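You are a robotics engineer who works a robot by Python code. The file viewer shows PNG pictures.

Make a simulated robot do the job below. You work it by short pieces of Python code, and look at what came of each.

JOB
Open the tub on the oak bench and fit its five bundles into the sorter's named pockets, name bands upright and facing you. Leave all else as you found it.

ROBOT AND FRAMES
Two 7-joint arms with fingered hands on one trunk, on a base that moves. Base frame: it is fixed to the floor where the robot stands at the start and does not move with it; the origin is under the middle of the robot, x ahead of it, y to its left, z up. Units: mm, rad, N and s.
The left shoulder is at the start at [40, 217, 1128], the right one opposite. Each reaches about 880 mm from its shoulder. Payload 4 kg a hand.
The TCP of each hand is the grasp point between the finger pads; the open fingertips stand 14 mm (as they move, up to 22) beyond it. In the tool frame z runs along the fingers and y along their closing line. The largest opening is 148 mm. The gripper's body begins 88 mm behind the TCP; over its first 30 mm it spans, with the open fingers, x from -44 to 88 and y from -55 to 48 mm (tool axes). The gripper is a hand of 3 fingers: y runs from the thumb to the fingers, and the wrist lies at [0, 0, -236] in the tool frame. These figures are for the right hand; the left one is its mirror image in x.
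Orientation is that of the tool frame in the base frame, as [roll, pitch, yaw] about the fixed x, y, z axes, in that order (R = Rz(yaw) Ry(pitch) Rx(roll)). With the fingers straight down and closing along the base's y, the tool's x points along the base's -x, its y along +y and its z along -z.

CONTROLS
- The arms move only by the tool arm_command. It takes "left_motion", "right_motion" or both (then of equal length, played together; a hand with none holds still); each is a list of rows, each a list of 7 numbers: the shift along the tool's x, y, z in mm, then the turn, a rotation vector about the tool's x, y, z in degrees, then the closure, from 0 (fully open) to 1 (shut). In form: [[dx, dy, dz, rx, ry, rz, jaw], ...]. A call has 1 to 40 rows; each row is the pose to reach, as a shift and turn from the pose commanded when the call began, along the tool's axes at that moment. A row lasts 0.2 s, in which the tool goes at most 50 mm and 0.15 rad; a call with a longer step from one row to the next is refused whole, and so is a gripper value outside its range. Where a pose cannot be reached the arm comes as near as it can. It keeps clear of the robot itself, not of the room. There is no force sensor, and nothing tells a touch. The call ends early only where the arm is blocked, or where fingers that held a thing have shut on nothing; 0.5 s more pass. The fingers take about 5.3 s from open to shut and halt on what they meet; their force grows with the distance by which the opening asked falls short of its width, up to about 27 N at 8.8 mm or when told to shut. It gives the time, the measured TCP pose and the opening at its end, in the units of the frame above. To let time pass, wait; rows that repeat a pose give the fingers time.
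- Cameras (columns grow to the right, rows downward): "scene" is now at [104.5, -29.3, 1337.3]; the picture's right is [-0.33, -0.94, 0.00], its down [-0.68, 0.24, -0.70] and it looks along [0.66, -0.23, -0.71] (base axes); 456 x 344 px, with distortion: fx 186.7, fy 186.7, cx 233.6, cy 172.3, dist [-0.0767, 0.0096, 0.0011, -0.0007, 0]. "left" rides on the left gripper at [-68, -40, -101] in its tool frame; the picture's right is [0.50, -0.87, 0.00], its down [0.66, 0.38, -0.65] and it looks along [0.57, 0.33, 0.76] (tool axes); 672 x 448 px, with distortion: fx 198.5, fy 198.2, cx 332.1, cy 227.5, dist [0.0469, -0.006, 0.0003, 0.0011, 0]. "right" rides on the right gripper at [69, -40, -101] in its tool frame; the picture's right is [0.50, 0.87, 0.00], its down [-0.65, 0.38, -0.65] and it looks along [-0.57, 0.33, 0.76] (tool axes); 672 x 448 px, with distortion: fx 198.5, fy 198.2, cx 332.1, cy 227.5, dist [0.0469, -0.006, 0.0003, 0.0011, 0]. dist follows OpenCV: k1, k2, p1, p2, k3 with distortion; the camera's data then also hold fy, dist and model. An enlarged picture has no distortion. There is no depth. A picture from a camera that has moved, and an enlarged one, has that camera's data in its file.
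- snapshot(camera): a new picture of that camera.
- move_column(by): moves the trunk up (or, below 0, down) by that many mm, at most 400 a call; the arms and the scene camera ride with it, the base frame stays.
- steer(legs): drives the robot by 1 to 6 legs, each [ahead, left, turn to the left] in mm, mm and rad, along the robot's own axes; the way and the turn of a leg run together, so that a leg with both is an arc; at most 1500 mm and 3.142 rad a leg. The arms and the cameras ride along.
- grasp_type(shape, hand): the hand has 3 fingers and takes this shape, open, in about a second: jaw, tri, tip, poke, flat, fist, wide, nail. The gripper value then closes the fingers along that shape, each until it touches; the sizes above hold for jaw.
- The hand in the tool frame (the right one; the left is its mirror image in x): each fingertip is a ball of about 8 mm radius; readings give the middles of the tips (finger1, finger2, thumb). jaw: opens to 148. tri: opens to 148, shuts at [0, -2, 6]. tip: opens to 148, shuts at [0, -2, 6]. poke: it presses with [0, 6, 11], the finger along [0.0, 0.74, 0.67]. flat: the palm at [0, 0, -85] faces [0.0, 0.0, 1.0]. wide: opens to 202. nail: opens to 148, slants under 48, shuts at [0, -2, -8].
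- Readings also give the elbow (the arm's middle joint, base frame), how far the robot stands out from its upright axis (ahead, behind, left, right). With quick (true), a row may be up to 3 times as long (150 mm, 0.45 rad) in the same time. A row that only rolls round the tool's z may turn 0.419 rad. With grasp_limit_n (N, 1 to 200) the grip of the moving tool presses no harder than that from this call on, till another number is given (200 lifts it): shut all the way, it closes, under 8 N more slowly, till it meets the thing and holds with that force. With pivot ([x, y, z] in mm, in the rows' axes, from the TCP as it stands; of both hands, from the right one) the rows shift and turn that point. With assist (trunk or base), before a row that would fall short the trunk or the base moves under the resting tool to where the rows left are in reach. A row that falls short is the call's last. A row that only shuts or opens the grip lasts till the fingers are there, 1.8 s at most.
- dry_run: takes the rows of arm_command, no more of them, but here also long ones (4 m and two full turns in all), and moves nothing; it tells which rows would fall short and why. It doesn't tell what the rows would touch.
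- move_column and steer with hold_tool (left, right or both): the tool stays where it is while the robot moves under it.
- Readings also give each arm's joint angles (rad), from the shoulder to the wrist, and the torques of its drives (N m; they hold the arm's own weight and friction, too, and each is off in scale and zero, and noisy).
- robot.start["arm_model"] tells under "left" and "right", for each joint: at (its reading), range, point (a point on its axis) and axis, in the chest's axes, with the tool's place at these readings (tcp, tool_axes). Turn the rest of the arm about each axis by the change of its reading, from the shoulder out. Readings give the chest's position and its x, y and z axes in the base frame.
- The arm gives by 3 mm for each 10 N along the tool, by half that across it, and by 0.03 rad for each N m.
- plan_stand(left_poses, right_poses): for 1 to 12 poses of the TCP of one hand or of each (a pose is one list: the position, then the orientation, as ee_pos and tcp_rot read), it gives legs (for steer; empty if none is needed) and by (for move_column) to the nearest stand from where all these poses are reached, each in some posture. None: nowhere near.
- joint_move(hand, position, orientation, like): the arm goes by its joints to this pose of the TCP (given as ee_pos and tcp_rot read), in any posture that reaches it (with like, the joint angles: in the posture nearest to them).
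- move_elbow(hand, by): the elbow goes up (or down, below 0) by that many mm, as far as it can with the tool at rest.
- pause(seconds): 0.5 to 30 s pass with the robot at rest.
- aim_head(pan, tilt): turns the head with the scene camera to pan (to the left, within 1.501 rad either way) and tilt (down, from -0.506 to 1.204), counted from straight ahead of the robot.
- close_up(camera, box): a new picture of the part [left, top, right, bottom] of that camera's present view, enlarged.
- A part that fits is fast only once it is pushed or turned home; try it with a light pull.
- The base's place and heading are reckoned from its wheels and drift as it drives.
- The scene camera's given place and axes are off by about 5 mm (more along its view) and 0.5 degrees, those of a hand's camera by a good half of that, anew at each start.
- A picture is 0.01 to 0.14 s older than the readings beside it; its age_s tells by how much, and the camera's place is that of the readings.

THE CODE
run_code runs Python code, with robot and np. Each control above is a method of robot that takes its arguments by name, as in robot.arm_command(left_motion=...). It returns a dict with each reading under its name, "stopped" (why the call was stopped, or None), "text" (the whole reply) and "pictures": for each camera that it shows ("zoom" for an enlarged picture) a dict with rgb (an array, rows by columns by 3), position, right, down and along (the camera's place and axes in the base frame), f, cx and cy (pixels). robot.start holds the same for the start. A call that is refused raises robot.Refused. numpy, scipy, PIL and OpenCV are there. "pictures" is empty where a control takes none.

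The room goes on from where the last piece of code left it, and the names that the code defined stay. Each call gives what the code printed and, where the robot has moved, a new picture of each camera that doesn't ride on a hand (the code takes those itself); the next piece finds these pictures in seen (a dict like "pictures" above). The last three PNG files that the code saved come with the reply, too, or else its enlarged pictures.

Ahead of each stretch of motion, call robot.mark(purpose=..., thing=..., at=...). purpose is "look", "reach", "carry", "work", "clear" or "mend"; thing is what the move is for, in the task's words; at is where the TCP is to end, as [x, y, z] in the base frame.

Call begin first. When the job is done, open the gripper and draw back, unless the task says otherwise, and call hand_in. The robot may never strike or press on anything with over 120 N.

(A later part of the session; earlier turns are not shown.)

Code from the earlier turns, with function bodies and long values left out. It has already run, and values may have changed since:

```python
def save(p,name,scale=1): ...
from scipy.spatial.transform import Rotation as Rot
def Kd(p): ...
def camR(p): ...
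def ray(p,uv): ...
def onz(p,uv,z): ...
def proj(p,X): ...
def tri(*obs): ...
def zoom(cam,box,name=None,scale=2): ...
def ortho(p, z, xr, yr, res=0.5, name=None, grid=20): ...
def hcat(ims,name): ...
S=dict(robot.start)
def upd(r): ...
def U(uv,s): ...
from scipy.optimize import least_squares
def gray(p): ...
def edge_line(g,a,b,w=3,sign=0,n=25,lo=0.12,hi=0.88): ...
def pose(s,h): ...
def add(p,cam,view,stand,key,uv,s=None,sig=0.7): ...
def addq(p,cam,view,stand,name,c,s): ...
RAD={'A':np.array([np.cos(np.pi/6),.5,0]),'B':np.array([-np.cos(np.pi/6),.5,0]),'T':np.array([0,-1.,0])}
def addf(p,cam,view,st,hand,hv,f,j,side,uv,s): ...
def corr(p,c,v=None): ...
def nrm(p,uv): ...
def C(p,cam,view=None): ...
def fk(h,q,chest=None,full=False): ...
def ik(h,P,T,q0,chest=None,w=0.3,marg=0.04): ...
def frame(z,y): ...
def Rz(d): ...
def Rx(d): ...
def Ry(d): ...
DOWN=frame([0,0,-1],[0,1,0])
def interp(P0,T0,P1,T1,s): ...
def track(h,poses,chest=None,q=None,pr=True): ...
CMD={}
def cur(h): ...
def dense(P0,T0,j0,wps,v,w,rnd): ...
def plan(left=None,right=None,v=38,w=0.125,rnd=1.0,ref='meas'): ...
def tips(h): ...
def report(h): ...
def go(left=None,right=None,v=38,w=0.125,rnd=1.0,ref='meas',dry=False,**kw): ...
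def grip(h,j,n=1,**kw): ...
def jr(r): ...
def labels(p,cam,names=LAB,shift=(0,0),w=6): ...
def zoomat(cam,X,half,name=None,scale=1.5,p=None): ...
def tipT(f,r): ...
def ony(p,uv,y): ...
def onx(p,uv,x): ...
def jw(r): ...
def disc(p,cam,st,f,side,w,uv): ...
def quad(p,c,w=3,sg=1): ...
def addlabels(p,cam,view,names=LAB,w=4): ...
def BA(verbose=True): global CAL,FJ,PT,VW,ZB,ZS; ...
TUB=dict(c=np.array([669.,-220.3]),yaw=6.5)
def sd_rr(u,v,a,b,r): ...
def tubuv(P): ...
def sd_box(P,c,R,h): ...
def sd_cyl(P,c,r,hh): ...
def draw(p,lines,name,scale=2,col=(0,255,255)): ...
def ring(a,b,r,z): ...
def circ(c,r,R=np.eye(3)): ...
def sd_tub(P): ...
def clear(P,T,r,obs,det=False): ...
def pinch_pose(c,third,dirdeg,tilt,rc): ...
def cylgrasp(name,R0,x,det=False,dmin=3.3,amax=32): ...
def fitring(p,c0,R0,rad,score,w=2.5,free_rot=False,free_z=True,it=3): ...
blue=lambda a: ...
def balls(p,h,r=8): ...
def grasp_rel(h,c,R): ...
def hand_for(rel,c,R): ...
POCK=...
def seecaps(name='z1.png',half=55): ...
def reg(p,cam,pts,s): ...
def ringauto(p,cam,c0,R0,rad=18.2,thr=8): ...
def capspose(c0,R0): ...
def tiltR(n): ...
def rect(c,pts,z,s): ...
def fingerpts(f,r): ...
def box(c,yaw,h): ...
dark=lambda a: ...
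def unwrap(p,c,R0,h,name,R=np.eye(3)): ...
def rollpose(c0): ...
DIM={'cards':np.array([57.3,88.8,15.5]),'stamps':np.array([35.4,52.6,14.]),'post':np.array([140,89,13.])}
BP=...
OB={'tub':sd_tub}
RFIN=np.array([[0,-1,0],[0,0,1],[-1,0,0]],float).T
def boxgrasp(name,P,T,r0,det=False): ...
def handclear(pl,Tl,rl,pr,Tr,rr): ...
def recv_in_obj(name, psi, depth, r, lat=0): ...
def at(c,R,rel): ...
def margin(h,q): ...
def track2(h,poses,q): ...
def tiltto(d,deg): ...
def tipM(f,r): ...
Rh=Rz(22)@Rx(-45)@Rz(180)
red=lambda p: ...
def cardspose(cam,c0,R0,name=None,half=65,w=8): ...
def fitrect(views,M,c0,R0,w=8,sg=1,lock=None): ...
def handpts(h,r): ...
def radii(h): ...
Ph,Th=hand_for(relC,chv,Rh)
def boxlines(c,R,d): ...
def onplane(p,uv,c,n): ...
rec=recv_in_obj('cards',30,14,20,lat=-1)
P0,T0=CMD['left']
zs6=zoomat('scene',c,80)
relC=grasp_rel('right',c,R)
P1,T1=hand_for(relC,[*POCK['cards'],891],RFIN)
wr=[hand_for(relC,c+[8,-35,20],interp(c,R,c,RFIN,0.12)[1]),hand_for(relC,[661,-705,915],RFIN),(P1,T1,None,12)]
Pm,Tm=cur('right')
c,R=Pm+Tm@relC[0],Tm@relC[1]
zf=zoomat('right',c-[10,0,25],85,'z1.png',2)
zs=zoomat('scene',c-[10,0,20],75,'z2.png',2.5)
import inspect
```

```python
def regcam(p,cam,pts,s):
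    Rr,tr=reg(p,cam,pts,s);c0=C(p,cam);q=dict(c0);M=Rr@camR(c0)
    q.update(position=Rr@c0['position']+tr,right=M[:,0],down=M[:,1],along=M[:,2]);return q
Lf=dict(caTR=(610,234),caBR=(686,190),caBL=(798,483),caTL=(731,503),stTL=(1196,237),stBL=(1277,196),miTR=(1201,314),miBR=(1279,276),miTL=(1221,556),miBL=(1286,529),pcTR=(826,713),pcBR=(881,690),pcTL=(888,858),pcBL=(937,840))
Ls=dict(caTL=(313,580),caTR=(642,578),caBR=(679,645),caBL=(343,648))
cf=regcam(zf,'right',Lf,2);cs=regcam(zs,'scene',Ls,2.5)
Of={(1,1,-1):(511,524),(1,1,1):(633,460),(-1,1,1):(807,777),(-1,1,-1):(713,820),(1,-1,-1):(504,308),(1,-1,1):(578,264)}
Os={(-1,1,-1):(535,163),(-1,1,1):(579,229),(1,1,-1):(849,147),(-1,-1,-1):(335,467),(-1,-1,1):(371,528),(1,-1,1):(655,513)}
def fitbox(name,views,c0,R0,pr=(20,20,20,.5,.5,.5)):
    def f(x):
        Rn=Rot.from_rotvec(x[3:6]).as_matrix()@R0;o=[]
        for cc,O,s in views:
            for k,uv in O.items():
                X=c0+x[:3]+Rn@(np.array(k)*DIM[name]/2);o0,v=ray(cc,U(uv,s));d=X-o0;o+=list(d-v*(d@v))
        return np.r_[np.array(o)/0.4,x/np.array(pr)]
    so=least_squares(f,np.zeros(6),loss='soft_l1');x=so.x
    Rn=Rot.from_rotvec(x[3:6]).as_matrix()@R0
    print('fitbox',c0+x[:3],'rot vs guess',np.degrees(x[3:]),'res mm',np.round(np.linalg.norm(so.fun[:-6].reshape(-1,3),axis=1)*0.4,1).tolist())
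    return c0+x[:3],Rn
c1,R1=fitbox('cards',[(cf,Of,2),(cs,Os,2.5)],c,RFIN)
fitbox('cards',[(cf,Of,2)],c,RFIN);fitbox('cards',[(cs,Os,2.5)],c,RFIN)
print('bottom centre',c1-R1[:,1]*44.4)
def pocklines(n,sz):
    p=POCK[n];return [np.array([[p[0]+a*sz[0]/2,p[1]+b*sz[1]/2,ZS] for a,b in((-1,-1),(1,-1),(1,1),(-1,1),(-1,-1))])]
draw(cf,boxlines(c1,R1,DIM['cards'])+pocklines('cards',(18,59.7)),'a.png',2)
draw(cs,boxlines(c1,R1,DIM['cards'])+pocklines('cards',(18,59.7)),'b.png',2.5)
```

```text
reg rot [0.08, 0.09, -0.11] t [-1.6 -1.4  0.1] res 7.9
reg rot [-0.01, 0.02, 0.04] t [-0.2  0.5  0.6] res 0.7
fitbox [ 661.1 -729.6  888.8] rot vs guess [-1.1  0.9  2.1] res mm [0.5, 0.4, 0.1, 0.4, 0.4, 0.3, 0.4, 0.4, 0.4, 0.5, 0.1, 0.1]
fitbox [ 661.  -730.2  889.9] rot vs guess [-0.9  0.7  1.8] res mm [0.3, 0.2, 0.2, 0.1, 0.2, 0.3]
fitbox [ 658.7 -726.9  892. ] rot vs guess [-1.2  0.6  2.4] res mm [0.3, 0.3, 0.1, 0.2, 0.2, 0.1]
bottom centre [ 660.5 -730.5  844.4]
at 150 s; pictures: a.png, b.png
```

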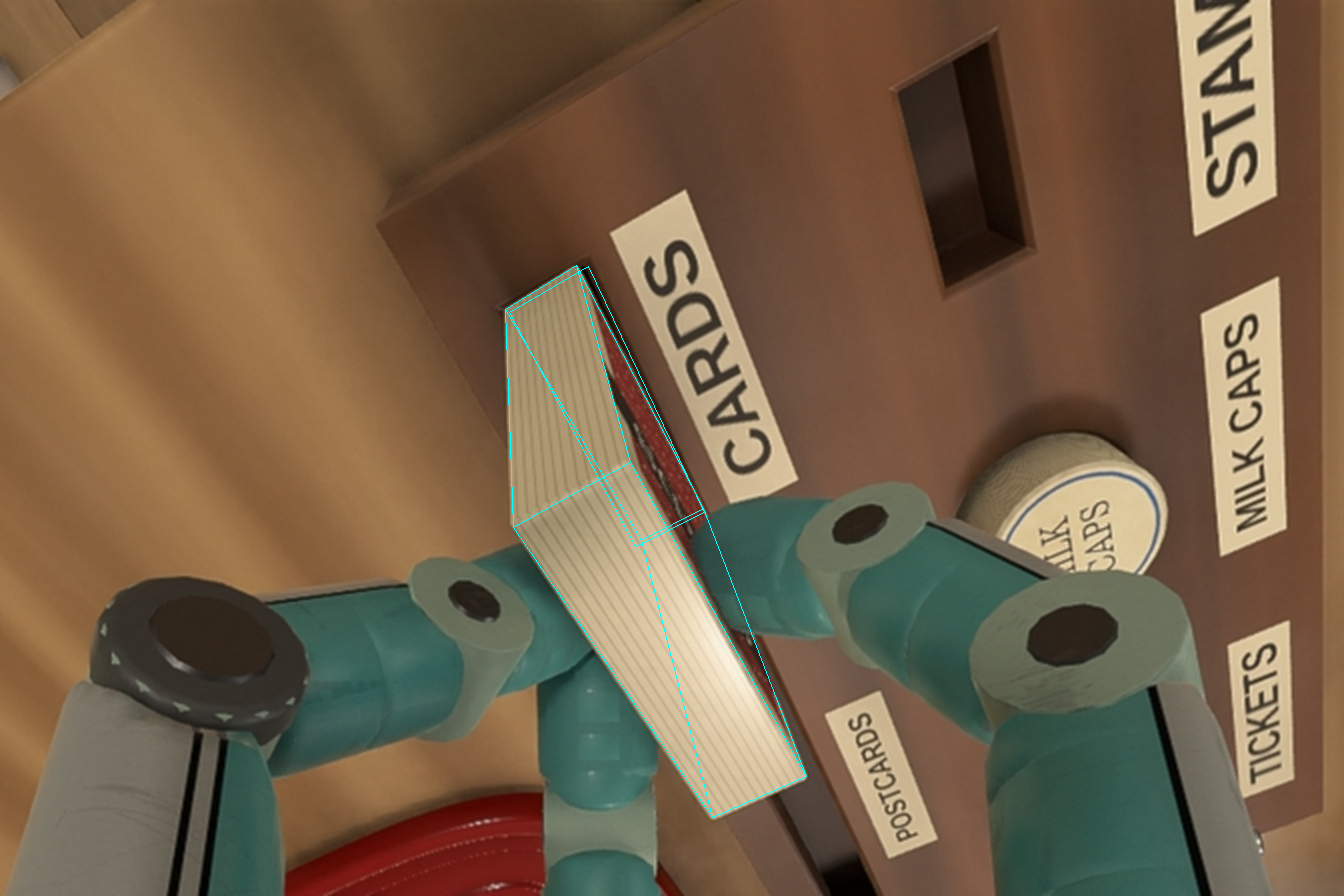

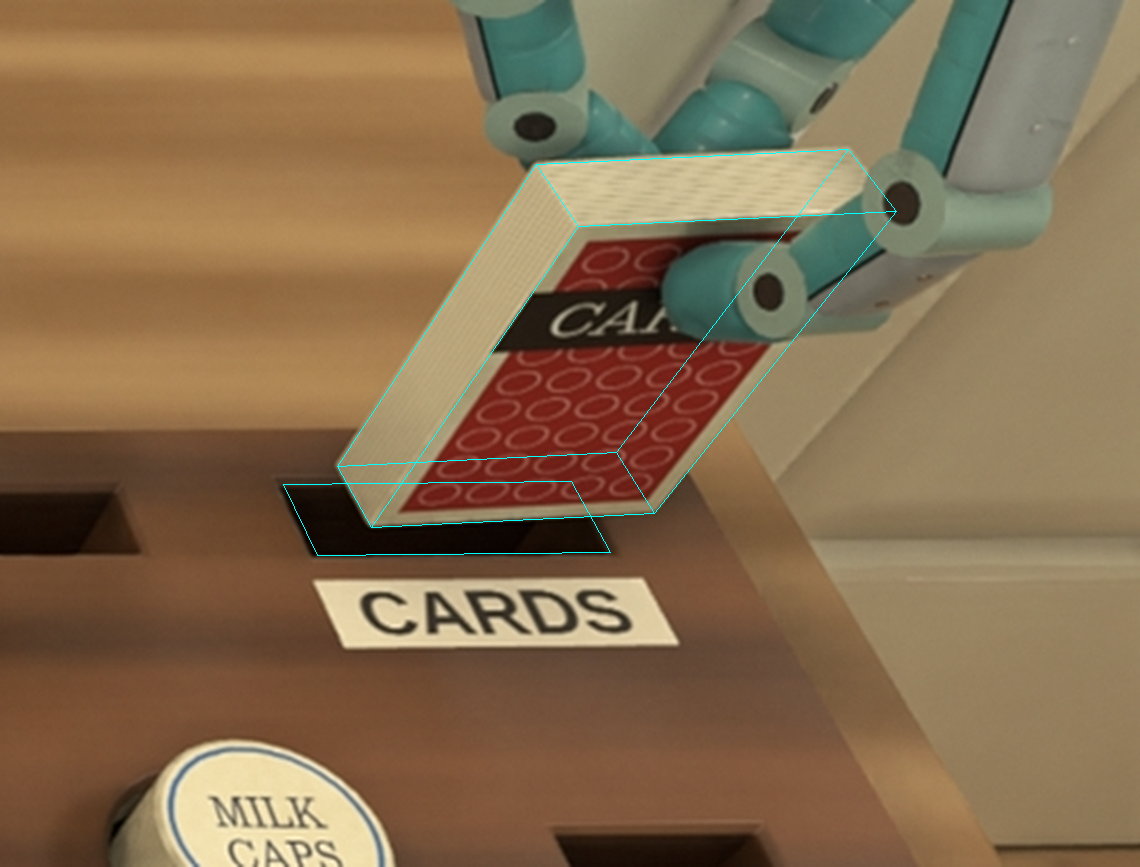

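```python
for k,v in Lf.items(): print(k,np.round((proj(cf,PT['s_'+k])[0]-U(v,2))*2,1))
print([k for k in PT if k.startswith('s_')])
# stamps pocket corners from this picture
for uv in [(891,89),(997,30),(1035,250),(947,297)]: print(onz(cf,U(uv,2),ZS))
for uv in [(898,93),(992,38),(1027,246),(947,288)]: print(onz(cf,U(uv,2),ZS-1.5))
```

```text
caTR [-0.9 -0.4]
caBR [ 0.1 -0.9]
caBL [ 0.7 -2.7]
caTL [2.8 9.4]
stTL [-1.9  0.9]
stBL [0.3 0.1]
miTR [-0.5  0.4]
miBR [0.7 0. ]
miTL [-0.6  0.9]
miBL [ 0.5 -0.9]
pcTR [-2.   1.2]
pcBR [-0.5 -0.3]
pcTL [0.5 0.1]
pcBL [ 1.4 -1.5]
['s_BL', 's_BR', 's_FL', 's_FR', 's_caBL', 's_caBR', 's_caTL', 's_caTR', 's_miBL', 's_miBR', 's_miTL', 's_miTR', 's_pcBL', 's_pcBR', 's_pcTL', 's_pcTR', 's_stBL', 's_stBR', 's_stTL', 's_stTR', 's_tiBL', 's_tiBR', 's_tiTL', 's_tiTR']
[ 589.5 -756.2  833.9]
[ 569.7 -755.9  833.9]
[ 570.2 -715.7  833.9]
[ 588.7 -715.5  833.9]
[ 588.  -754.6  832.4]
[ 570.2 -754.8  832.4]
[ 571.  -716.7  832.4]
[ 587.9 -716.6  832.4]
at 150 s; pictures: none, as the robot has not moved
```

```python
Lf.pop('caTL');cf=regcam(zf,'right',Lf,2)
c1,R1=fitbox('cards',[(cf,Of,2),(cs,Os,2.5)],c,RFIN)
def corrmove(h,c_now,R_now,c_goal,R_goal,base=None):
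    P,T=base or CMD[h];dR=R_goal@R_now.T
    return np.array(c_goal,float)+dR@(P-c_now),dR@T
print('cmd',CMD['right'][0],'meas',cur('right')[0])
cg=np.array([*POCK['cards'],ZS+44.4+2.5])
Pn,Tn=corrmove('right',c1,R1,cg,RFIN)
relC2=grasp_rel('right',c1,R1)
robot.mark(purpose='carry',thing='cards bundle',at=(Pn-[0,0,24]).tolist())
go(right=[(Pn,Tn,1.0,4)],ref='cmd',w=0.02)
def objnow(h,rel): P,T=cur(h);return P+T@rel[0],T@rel[1]
c2,R2=objnow('right',relC2);print(c2,Rot.from_matrix(R2@RFIN.T).as_rotvec(degrees=True))
zf=zoomat('right',[*POCK['cards'],ZS+25],75,None);zs=zoomat('scene',[*POCK['cards'],ZS+40],60,None)
draw(C(zf,'right'),boxlines(c2,R2,DIM['cards'])+pocklines('cards',(18,59.7)),'a.png',2,col=(0,255,255)) 
save(zf,'a.png',2);save(zs,'b.png',2.5)
```

```text
reg rot [0.17, 0.21, -0.12] t [-1.2 -1.8 -0.3] res 1.9
fitbox [ 661.3 -729.8  888.6] rot vs guess [-1.   0.9  2. ] res mm [0.5, 0.4, 0.1, 0.3, 0.3, 0.4, 0.4, 0.4, 0.5, 0.5, 0.1, 0.2]
cmd [ 668.1 -725.4  926.2] meas [ 668.5 -726.5  927.5]
right t 151.0 pos [ 668.1 -721.9  918.7] dP [0.5 0.3 0.1] dR [-0.2  0.  -0.1] gap 17.6 q [1.72, 1.03, -1.69, 1.65, -2.1, 2.0, 0.96] tq [13.71, -3.7, 6.8, 0.24, 0.05, 0.24, 0.02] tipsT [[17.6, 10.0, 5.7], [-7.2, 0.6, 3.3], [0.0, -11.9, 3.6]]
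[ 661.3 -724.3  879.7] [-0.1  0.2 -0. ]
at 151 s; pictures: scene, a.png, b.png
```

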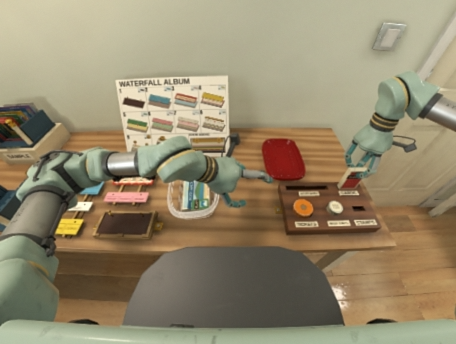

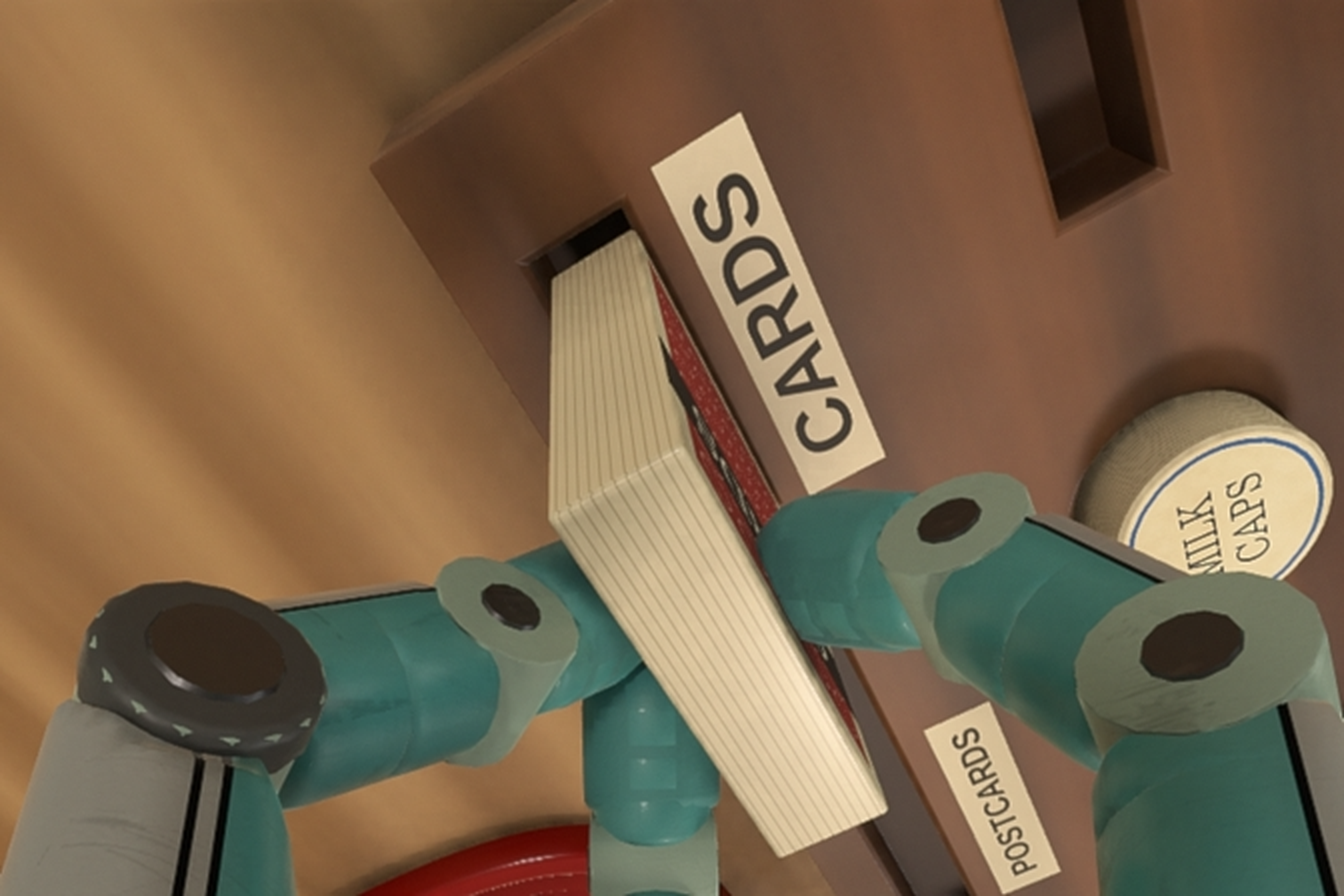

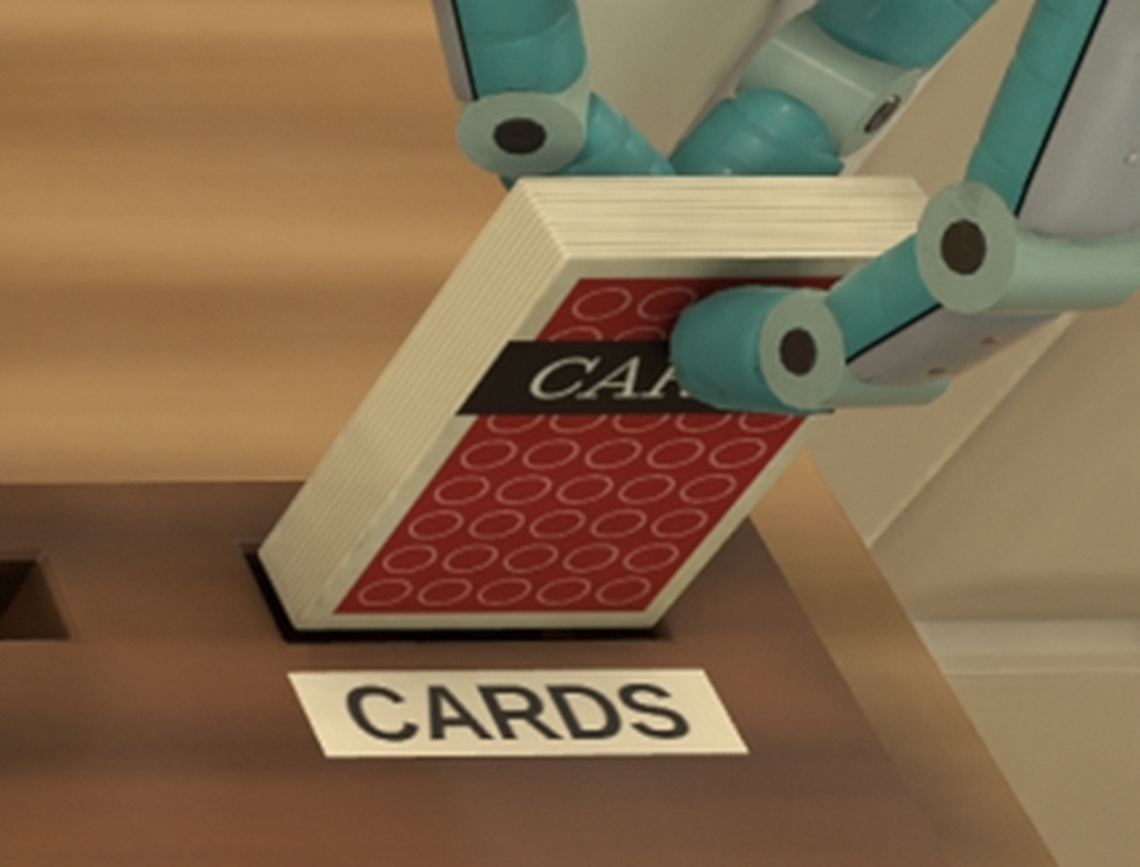

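```python
cf=regcam(zf,'right',dict(caTR=(651,169),caBR=(740,112),caBL=(886,457),pcTR=(924,730),pcBR=(989,702),pcBL=(1059,872)),2)
cs=regcam(zs,'scene',dict(caTL=(287,673),caTR=(702,670),caBR=(749,753),caBL=(326,758)),2.5)
Of={(1,1,-1):(550,519),(1,1,1):(684,444),(-1,1,1):(888,811),(-1,1,-1):(780,858),(1,-1,-1):(552,277),(1,-1,1):(635,228)}
Os={(-1,1,-1):(520,178),(-1,1,1):(570,259),(1,1,-1):(913,176),(-1,-1,-1):(256,553),(-1,-1,1):(297,630),(1,-1,1):(655,626)}
c1,R1=fitbox('cards',[(cf,Of,2),(cs,Os,2.5)],c2,RFIN);print('bottom',c1-R1[:,1]*44.4)
print([onz(cf,U(u,2),ZS) for u in [(517,263),(626,197)]],[onz(cs,U(u,2.5),ZS) for u in [(232,538),(283,644),(677,641)]])
```

```text
reg rot [-0.14, -0.01, 0.09] t [-0.  -0.2  0.8] res 1.4
reg rot [0.04, -0.04, -0.05] t [-0.7  1.2  1.1] res 1.0
fitbox [ 660.7 -724.7  881.1] rot vs guess [0.6 0.7 0.2] res mm [0.3, 0.2, 0.4, 0.5, 0.5, 0.3, 0.2, 0.3, 0.3, 0.8, 0.4, 0.2]
bottom [ 660.2 -724.2  836.7]
[array([ 672.4, -757.5,  833.9]), array([ 651.4, -757.3,  833.9])] [array([ 673.2, -693.9,  833.9]), array([ 651.7, -694.1,  833.9]), array([ 651.4, -757.5,  833.9])]
at 151 s; pictures: none, as the robot has not moved
```

```python
relC2=grasp_rel('right',c1,R1)
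cg=np.array([661.7,-725.7,ZS+44.4+1.5])
Pn,Tn=corrmove('right',c1,R1,cg,RFIN)
robot.mark(purpose='carry',thing='cards bundle',at=(Pn-[0,0,21]).tolist())
go(right=[(Pn,Tn,1.0,2),(Pn-[0,0,5],Tn,1.0,2.5),(Pn-[0,0,21],Tn,1.0,6)],ref='cmd',w=0.02,rnd=0.3)
c2,R2=objnow('right',relC2);print(c2,Rot.from_matrix(R2@RFIN.T).as_rotvec(degrees=True))
zf=zoomat('right',[*POCK['cards'],ZS+25],75,'a.png',2);zs=zoomat('scene',[*POCK['cards'],ZS+40],60,'b.png',2.5)
```

```text
right t 152.7 pos [ 668.6 -723.6  897.3] dP [ 0.5 -0.7  1. ] dR [-0.   0.1  0.2] gap 17.5 q [1.66, 1.04, -1.68, 1.66, -2.12, 1.95, 1.0] tq [13.68, -2.83, 6.83, 0.51, 0.04, 0.05, 0.01] tipsT [[17.6, 10.0, 5.7], [-7.2, 0.6, 3.3], [-0.4, -11.2, 3.0]]
[ 661.7 -726.7  859.7] [0.2 0.1 0.3]
at 153 s; pictures: scene, a.png, b.png
```

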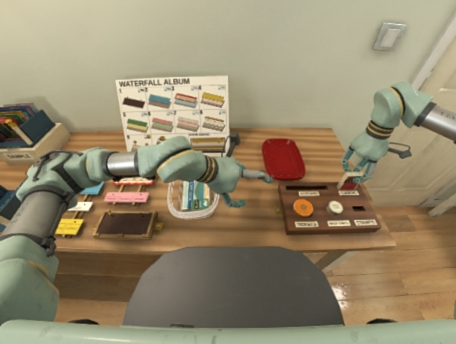

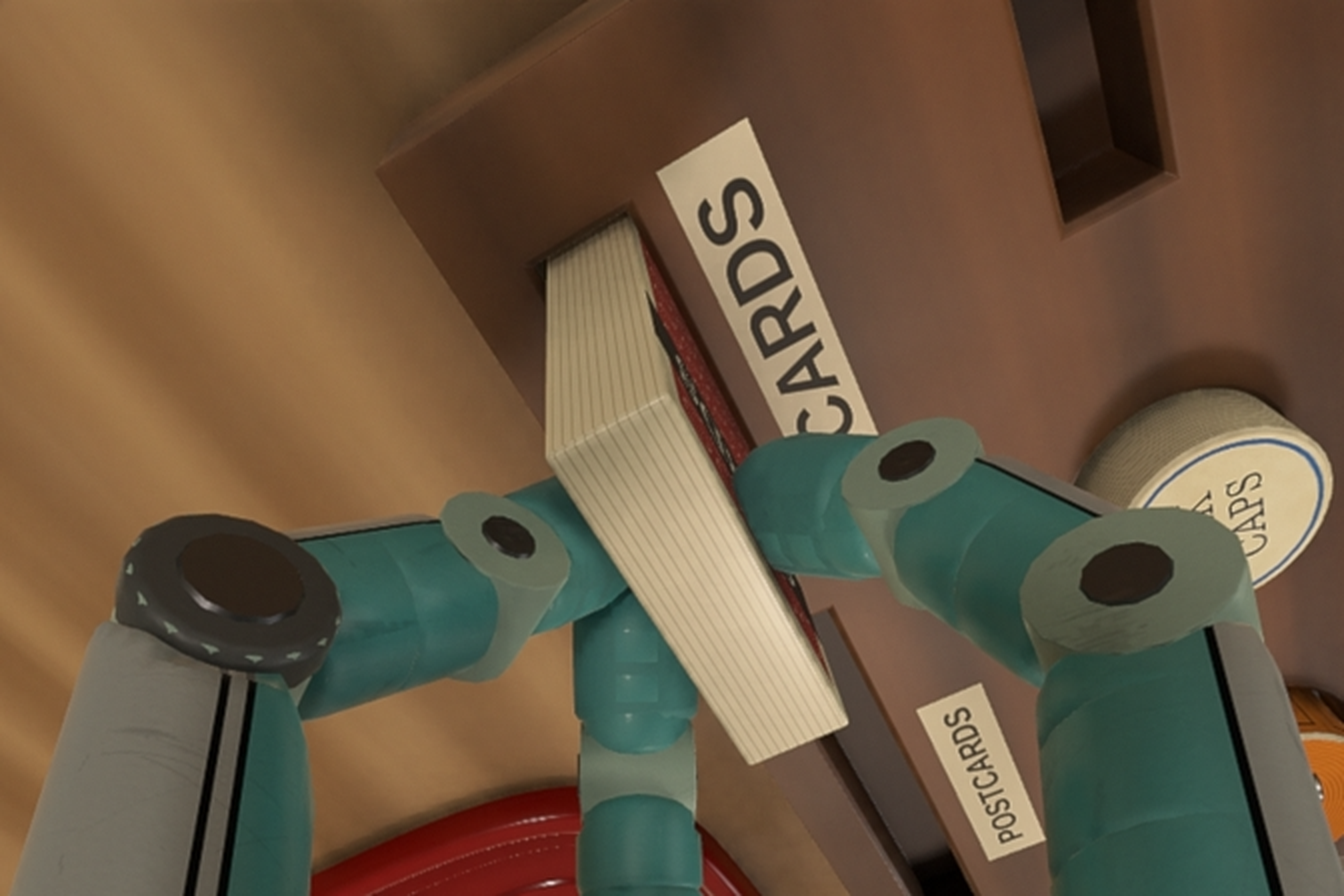

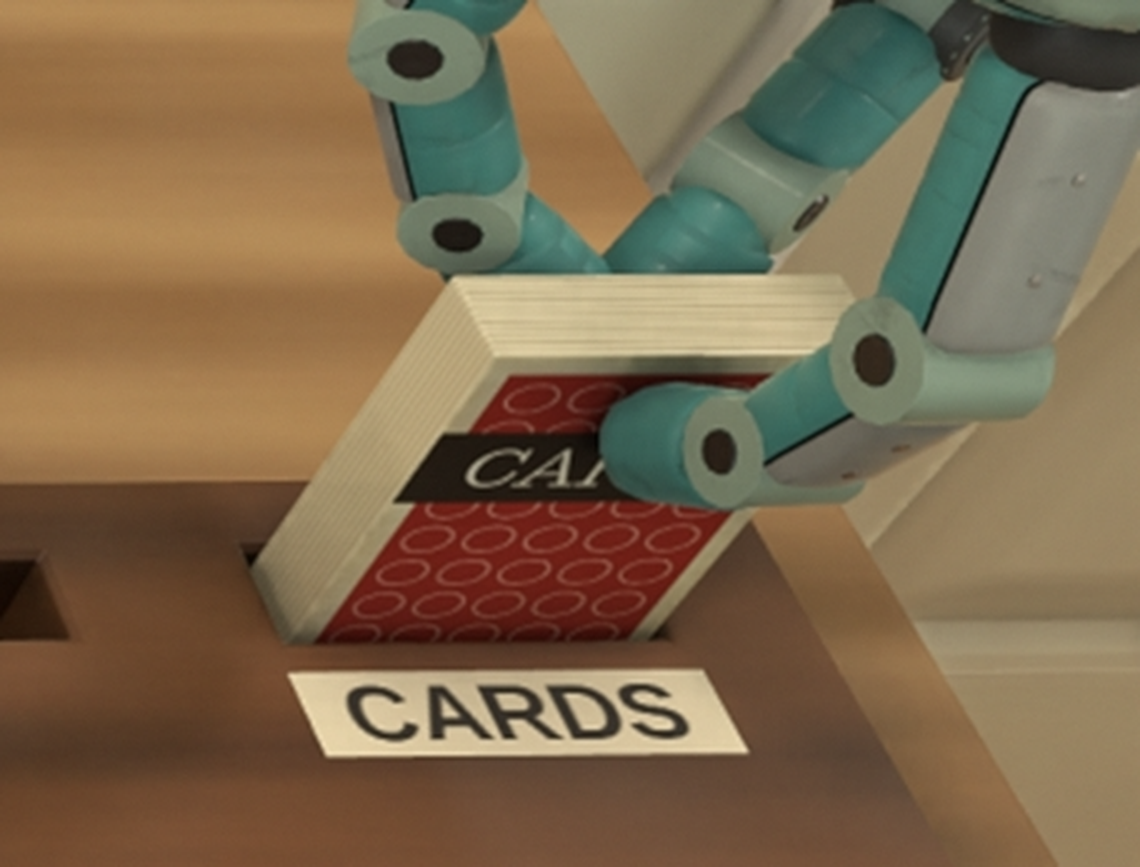

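```python
cf=regcam(zf,'right',dict(caTR=(657,173),caBR=(747,117),pcTR=(917,711),pcBR=(980,684),pcBL=(1045,841),pcTL=(988,861)),2)
print([ony(cf,U(u,2),-519.2) for u in [(911,873),(947,856)]])
z2=zoomat('right',[661,-540,825],35,'a.png',2)
```

```text
reg rot [-0.05, -0.01, 0.01] t [ 0.  -0.4 -0.8] res 1.8
[array([ 671.3, -519.2,  800.4]), array([ 658.2, -519.2,  799.1])]
at 153 s; pictures: a.png
```

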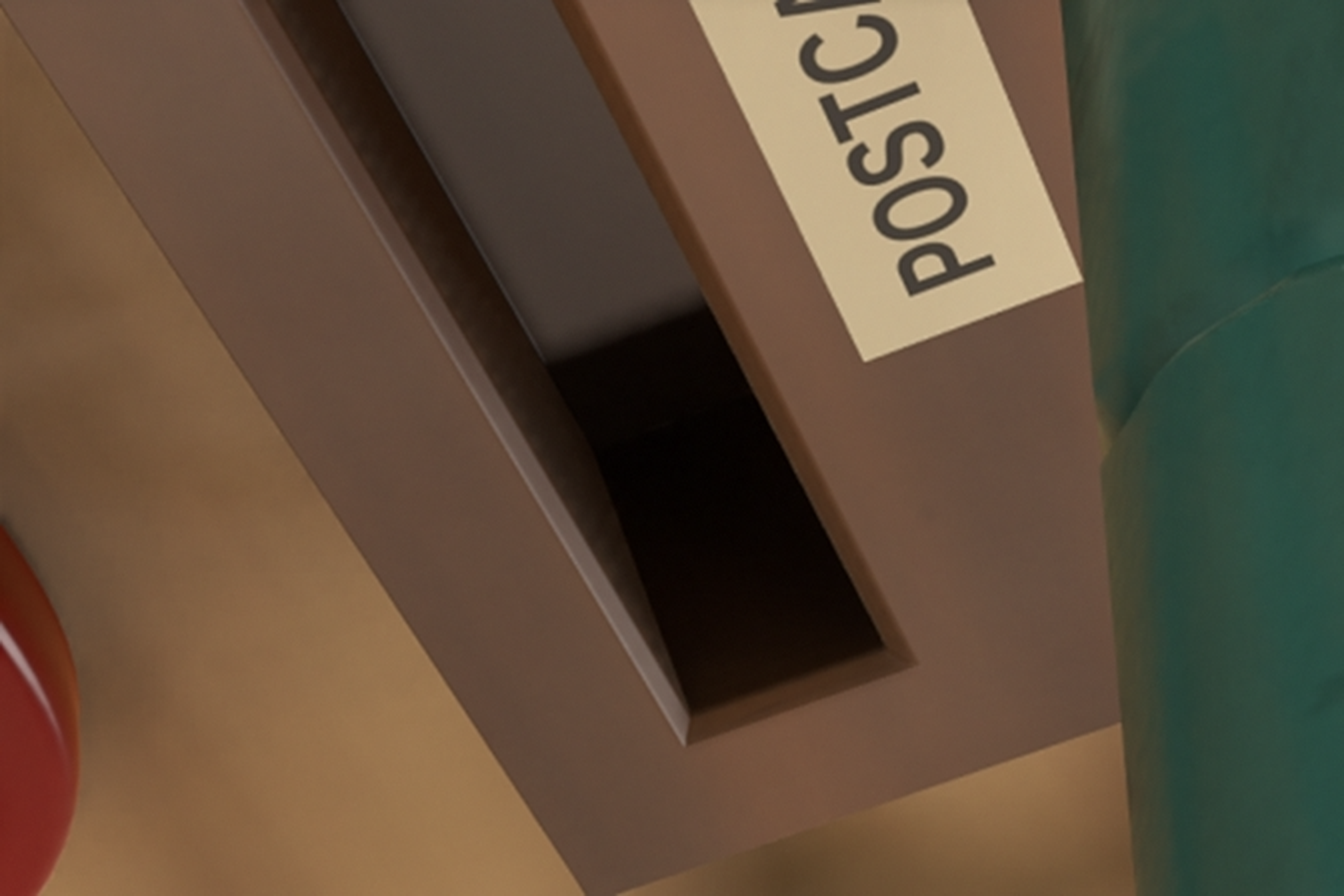

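```python
cz=regcam(z2,'right',dict(pcBL=(1083,283),pcTL=(865,362)),2)
a=onz(cz,U((687,746),2),ZS);b=onz(cz,U((918,664),2),ZS);print(a,b)
print(ony(cz,U((597,455),2),a[1]-1.5),ony(cz,U((690,716),2),a[1]-1.5),ony(cz,U((885,647),2),a[1]-1.5))
```

```text
reg rot [0.03, -0.27, 0.14] t [ 0.3 -6.3  2.9] res 0.6
[ 672.2 -516.8  833.9] [ 652.7 -517.1  833.9]
[ 670.7 -518.3  805.8] [ 671.  -518.3  832.3] [ 654.5 -518.3  832.2]
at 153 s; pictures: none, as the robot has not moved
```

```python
P,T=CMD['right']
robot.mark(purpose='carry',thing='cards bundle',at=(P-[0,0,11]).tolist())
go(right=[(P-[0,0,11],T,1.0,4)],ref='cmd')
c2,R2=objnow('right',relC2);print(c2,Rot.from_matrix(R2@RFIN.T).as_rotvec(degrees=True))
zs=zoomat('scene',[*POCK['cards'],ZS+40],60,'b.png',2.5)
zl=zoomat('left',[660,-220,820],120,'a.png',2)
zt=zoomat('scene',[660,-220,830],110,'c.png',2.5)
```

```text
right t 154.3 pos [ 669.8 -722.1  888.4] dP [1.7 0.8 3.1] dR [ 0.  -0.2  0.2] gap 17.6 q [1.64, 1.03, -1.68, 1.66, -2.12, 1.92, 1.01] tq [12.59, -2.79, 5.47, 0.01, -0.21, 0.01, -0.05] tipsT [[17.6, 10.0, 5.7], [-7.2, 0.6, 3.3], [-0.4, -11.2, 3.0]]
[ 663.  -725.2  850.7] [ 0.2 -0.2  0.4]
at 154 s; pictures: scene, b.png, a.png, c.png
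```

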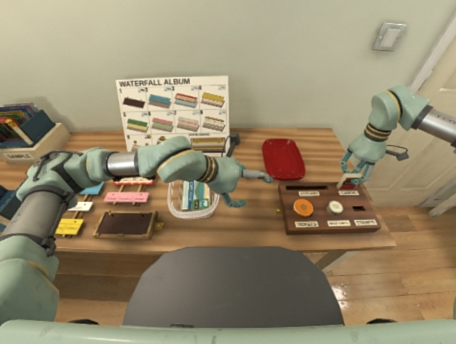

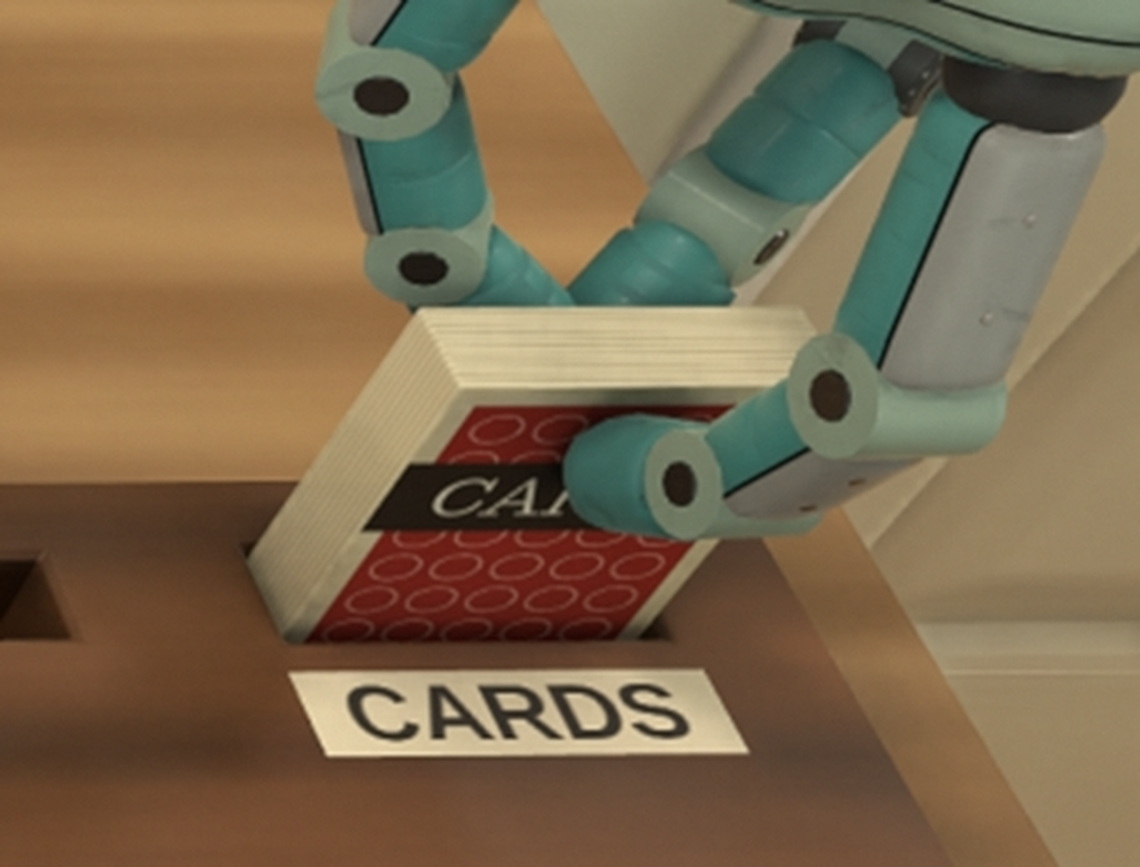

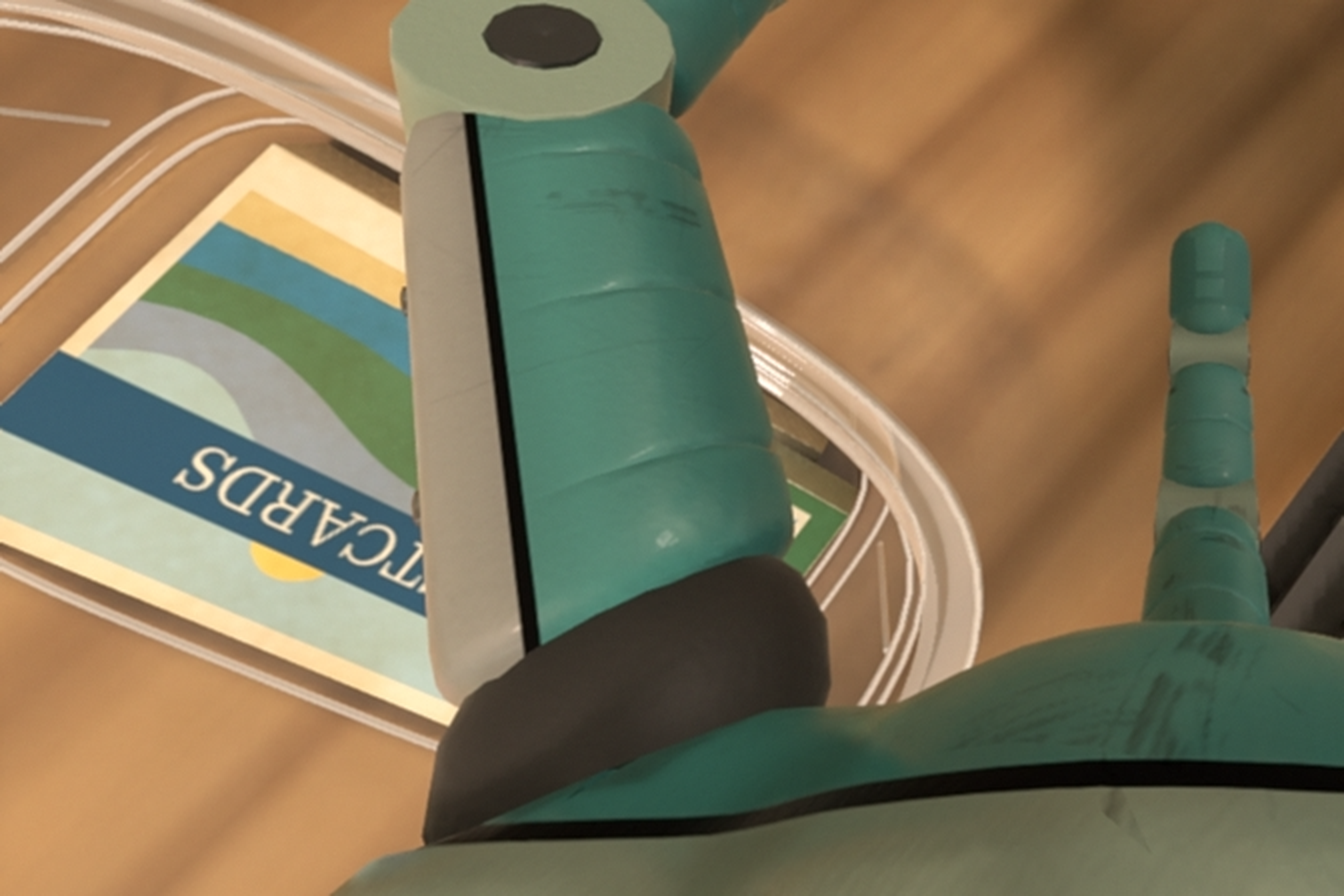

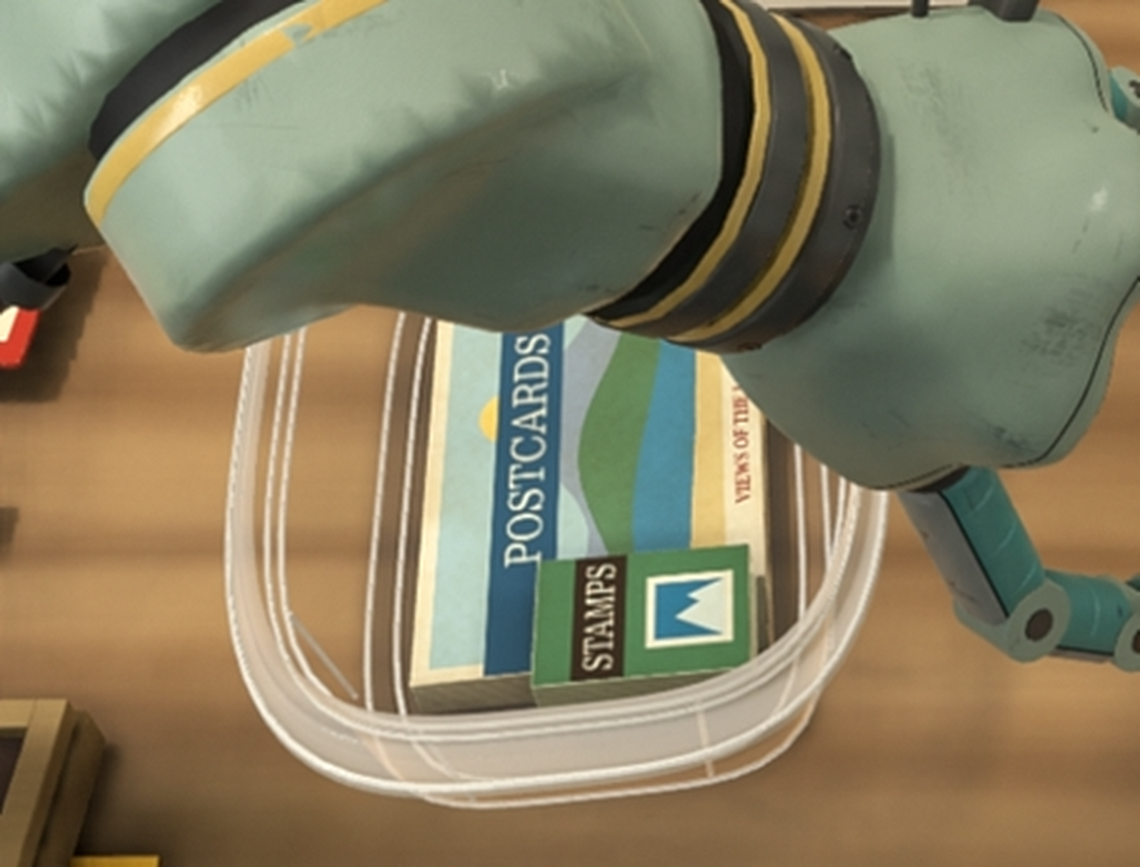

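```python
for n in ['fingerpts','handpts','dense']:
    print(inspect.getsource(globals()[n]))
print(OB.keys(),TUB,{k:(v[0],np.degrees(np.arctan2(v[1][1,0],v[1][0,0]))) for k,v in BP.items()},RAD)
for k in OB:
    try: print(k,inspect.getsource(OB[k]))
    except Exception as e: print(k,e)
ct=C(zt,'scene')
X=np.array([onz(ct,U(u,2.5),828.3) for u in [(538,561),(750,545),(752,666),(532,686)]]);print(X,X.mean(0))
print([onz(ct,U(u,2.5),814.3) for u in [(411,684),(441,324),(764,560),(760,430)]])
for r in (10,28,40,50,60,70,80):
    p,ra=fingerpts('T',r);print(r,[(round(float(-a[1]+b),0),round(float(a[2]))) for a,b in zip(p[::4],ra[::4])])
```

```text
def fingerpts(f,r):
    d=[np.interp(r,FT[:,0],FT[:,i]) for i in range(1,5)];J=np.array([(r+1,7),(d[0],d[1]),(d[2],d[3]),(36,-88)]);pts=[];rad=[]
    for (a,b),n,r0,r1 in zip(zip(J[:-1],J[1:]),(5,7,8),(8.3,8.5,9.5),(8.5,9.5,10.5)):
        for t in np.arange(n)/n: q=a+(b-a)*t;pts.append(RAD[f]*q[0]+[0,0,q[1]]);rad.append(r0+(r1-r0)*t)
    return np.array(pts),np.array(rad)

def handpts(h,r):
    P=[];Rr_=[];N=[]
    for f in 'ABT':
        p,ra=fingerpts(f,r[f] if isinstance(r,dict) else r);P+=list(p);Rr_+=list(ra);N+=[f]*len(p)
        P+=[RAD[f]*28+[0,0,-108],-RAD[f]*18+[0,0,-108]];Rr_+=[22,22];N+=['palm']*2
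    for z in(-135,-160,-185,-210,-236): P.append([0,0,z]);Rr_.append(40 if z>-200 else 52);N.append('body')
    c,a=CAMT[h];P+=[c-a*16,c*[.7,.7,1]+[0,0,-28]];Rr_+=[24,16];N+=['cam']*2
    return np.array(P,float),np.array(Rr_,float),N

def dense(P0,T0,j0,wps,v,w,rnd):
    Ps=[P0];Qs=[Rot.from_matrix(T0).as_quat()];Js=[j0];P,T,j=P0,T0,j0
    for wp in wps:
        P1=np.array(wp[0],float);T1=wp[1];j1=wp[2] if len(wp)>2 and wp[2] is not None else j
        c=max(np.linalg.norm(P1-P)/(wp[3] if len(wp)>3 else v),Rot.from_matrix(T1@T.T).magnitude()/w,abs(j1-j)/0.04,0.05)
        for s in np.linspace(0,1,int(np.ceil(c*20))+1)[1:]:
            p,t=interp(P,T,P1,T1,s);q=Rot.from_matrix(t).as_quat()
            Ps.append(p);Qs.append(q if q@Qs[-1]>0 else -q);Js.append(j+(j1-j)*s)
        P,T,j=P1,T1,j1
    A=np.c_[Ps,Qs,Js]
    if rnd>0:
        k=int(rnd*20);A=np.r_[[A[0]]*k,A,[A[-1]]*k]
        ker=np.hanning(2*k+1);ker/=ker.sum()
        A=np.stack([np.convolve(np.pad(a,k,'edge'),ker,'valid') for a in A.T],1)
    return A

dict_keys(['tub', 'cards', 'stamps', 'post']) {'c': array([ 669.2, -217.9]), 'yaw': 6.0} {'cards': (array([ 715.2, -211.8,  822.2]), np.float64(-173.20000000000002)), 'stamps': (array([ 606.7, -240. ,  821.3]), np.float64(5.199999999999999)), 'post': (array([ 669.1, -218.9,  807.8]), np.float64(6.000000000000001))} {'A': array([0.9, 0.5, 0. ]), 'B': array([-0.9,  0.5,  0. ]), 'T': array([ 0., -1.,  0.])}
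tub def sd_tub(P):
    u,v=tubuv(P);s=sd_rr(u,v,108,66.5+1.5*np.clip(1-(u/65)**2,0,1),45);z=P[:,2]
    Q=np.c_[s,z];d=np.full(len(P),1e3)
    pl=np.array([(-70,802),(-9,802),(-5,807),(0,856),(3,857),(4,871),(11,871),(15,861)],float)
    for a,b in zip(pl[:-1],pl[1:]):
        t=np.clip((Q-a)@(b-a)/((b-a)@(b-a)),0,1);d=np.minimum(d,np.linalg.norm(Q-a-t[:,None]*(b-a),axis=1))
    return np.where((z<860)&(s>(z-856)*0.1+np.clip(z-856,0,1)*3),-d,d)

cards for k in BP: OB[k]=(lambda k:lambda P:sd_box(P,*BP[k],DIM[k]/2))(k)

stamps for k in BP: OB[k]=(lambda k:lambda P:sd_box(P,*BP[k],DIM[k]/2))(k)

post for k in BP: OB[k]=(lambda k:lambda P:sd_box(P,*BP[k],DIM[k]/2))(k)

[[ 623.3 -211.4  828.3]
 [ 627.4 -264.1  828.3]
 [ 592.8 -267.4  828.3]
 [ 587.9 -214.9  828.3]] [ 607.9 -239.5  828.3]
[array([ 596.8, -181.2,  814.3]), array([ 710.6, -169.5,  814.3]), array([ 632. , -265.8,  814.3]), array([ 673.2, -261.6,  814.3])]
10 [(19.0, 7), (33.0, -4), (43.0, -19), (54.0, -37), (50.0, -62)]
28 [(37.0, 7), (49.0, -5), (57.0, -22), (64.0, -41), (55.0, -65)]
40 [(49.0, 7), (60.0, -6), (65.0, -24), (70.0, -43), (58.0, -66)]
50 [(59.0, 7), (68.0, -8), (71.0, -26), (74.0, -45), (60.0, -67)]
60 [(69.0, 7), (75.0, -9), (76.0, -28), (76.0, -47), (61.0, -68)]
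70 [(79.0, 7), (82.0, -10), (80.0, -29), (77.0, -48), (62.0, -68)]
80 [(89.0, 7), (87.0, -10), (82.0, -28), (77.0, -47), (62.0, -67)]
at 154 s; pictures: none, as the robot has not moved
```

```python
OB.pop('cards',None)
BP['stamps']=(np.array([607.6,-239.6,821.3]),Rz(5.0))
from scipy.optimize import minimize
cS,RS=BP['stamps']
def scoop(x):
    yaw,r,tu,tv,du,dv,z=x
    T=tiltto(RS[:,0],tu)@tiltto(RS[:,1],tv)@Rz(yaw)@DOWN
    A=cS+RS@np.array([-17.7-du,dv,0]);A[2]=z
    return A-T@tipT('A',r),T,r
def cost(x):
    P,T,r=scoop(x);m=[]
    for dz in (0,15,35): m.append(clear(P+[0,0,dz],T,r,['tub']))
    m.append(clear(P,T,r,['stamps']));m.append(clear(P,T,r,['post'])-0.5)
    return -min(m)+0.3*max(0,x[6]-826.5)**2+0.05*max(0,abs(x[5])-2)**2
best=[]
for y0 in (40,46,52):
    so=minimize(cost,[y0,57,1,0,9,1,826.5],method='Nelder-Mead',options=dict(maxfev=1500,initial_simplex=np.r_[[[y0,57,1,0,9,1,826.5]],np.array([y0,57,1,0,9,1,826.5])+np.eye(7)*2]))
    print(so.fun,so.x,scoop(so.x)[0],clear(*scoop(so.x),['tub','stamps','post'],True));best.append(so)
# hand-over clearances, in the stamps' own frame
def giver(yaw,r,off): return np.array([off[0],off[1],3.5+6]),Rz(yaw)@DOWN,r
for nm,g in (('iv60',giver(60,27.4,(0,4.9))),('iv52',giver(52,27.6,(2,4.9))),('i',giver(0,27.4,(0,-4.9)))):
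    for psi in (30,90,-30):
        for dep in (10,13):
            p,T=recv_in_obj('stamps',psi,dep,15)
            print(nm,psi,dep,[handclear(*g,p,T,r) for r in (32,28,24,15)])
```

```text
-0.8462535652261033 [ 44.2  58.6   0.9  -2.6   8.2   2.8 826.9] [ 638.4 -225.   832.4] {'Atub': 0.9, 'Astamps': 0.9, 'Btub': 0.9, 'Ttub': 0.9, 'Tpost': 1.4}
-1.0416535692361584 [ 45.3  57.9   2.2   0.6   8.3  -0.2 826.7] [ 637.8 -226.7  830.4] {'Atub': 1.1, 'Astamps': 1.1, 'Btub': 1.1, 'Bpost': 1.6, 'Ttub': 1.1, 'Tpost': 1.6}
-0.8202724566093642 [ 46.3  57.5   1.7   0.7   8.2  -2.4 826.8] [ 637.4 -228.1  831. ] {'Atub': 0.9, 'Astamps': 0.9, 'Btub': 2.2, 'Bpost': 1.4, 'Ttub': 0.9, 'Tpost': 2.7}
iv60 30 10 [(np.float64(-16.8), 'B', 'A'), (np.float64(-18.4), 'B', 'A'), (np.float64(-16.4), 'B', 'A'), (np.float64(-17.3), 'B', 'A')]
iv60 30 13 [(np.float64(-15.5), 'B', 'A'), (np.float64(-17.1), 'B', 'A'), (np.float64(-18.2), 'B', 'A'), (np.float64(-17.7), 'B', 'A')]
iv60 90 10 [(np.float64(12.8), 'A', 'B'), (np.float64(11.9), 'A', 'B'), (np.float64(11.2), 'A', 'B'), (np.float64(7.4), 'B', 'T')]
iv60 90 13 [(np.float64(10.0), 'A', 'B'), (np.float64(9.2), 'A', 'B'), (np.float64(8.6), 'A', 'B'), (np.float64(8.9), 'A', 'B')]
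iv60 -30 10 [(np.float64(12.8), 'A', 'A'), (np.float64(11.9), 'A', 'A'), (np.float64(11.2), 'A', 'A'), (np.float64(7.4), 'B', 'B')]
iv60 -30 13 [(np.float64(10.0), 'A', 'A'), (np.float64(9.2), 'A', 'A'), (np.float64(8.6), 'A', 'A'), (np.float64(8.9), 'A', 'A')]
iv52 30 10 [(np.float64(-9.1), 'B', 'A'), (np.float64(-9.3), 'B', 'A'), (np.float64(-9.1), 'B', 'A'), (np.float64(-9.4), 'B', 'A')]
iv52 30 13 [(np.float64(-8.9), 'B', 'A'), (np.float64(-9.2), 'B', 'A'), (np.float64(-9.4), 'B', 'A'), (np.float64(-9.4), 'B', 'A')]
iv52 90 10 [(np.float64(8.9), 'A', 'B'), (np.float64(8.5), 'A', 'B'), (np.float64(8.2), 'A', 'B'), (np.float64(4.3), 'B', 'A')]
iv52 90 13 [(np.float64(6.2), 'A', 'B'), (np.float64(5.8), 'A', 'B'), (np.float64(5.5), 'A', 'B'), (np.float64(6.0), 'A', 'B')]
iv52 -30 10 [(np.float64(8.9), 'A', 'A'), (np.float64(8.5), 'A', 'A'), (np.float64(8.2), 'A', 'A'), (np.float64(4.3), 'B', 'T')]
iv52 -30 13 [(np.float64(6.2), 'A', 'A'), (np.float64(5.8), 'A', 'A'), (np.float64(5.5), 'A', 'A'), (np.float64(6.0), 'A', 'A')]
i 30 10 [(np.float64(6.3), 'B', 'T'), (np.float64(4.0), 'B', 'T'), (np.float64(2.3), 'B', 'T'), (np.float64(1.4), 'A', 'B')]
i 30 13 [(np.float64(5.7), 'B', 'T'), (np.float64(3.3), 'B', 'T'), (np.float64(1.6), 'B', 'T'), (np.float64(0.7), 'B', 'T')]
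i 90 10 [(np.float64(-10.3), 'A', 'B'), (np.float64(-8.2), 'A', 'B'), (np.float64(-6.4), 'A', 'B'), (np.float64(-2.4), 'A', 'B')]
i 90 13 [(np.float64(-11.7), 'A', 'B'), (np.float64(-9.7), 'A', 'B'), (np.float64(-7.8), 'A', 'B'), (np.float64(-4.1), 'A', 'B')]
i -30 10 [(np.float64(-10.3), 'B', 'T'), (np.float64(-8.2), 'A', 'A'), (np.float64(-6.4), 'B', 'T'), (np.float64(-2.4), 'A', 'A')]
i -30 13 [(np.float64(-11.7), 'B', 'T'), (np.float64(-9.7), 'B', 'T'), (np.float64(-7.8), 'B', 'T'), (np.float64(-4.1), 'A', 'A')]
at 154 s; pictures: none, as the robot has not moved
```

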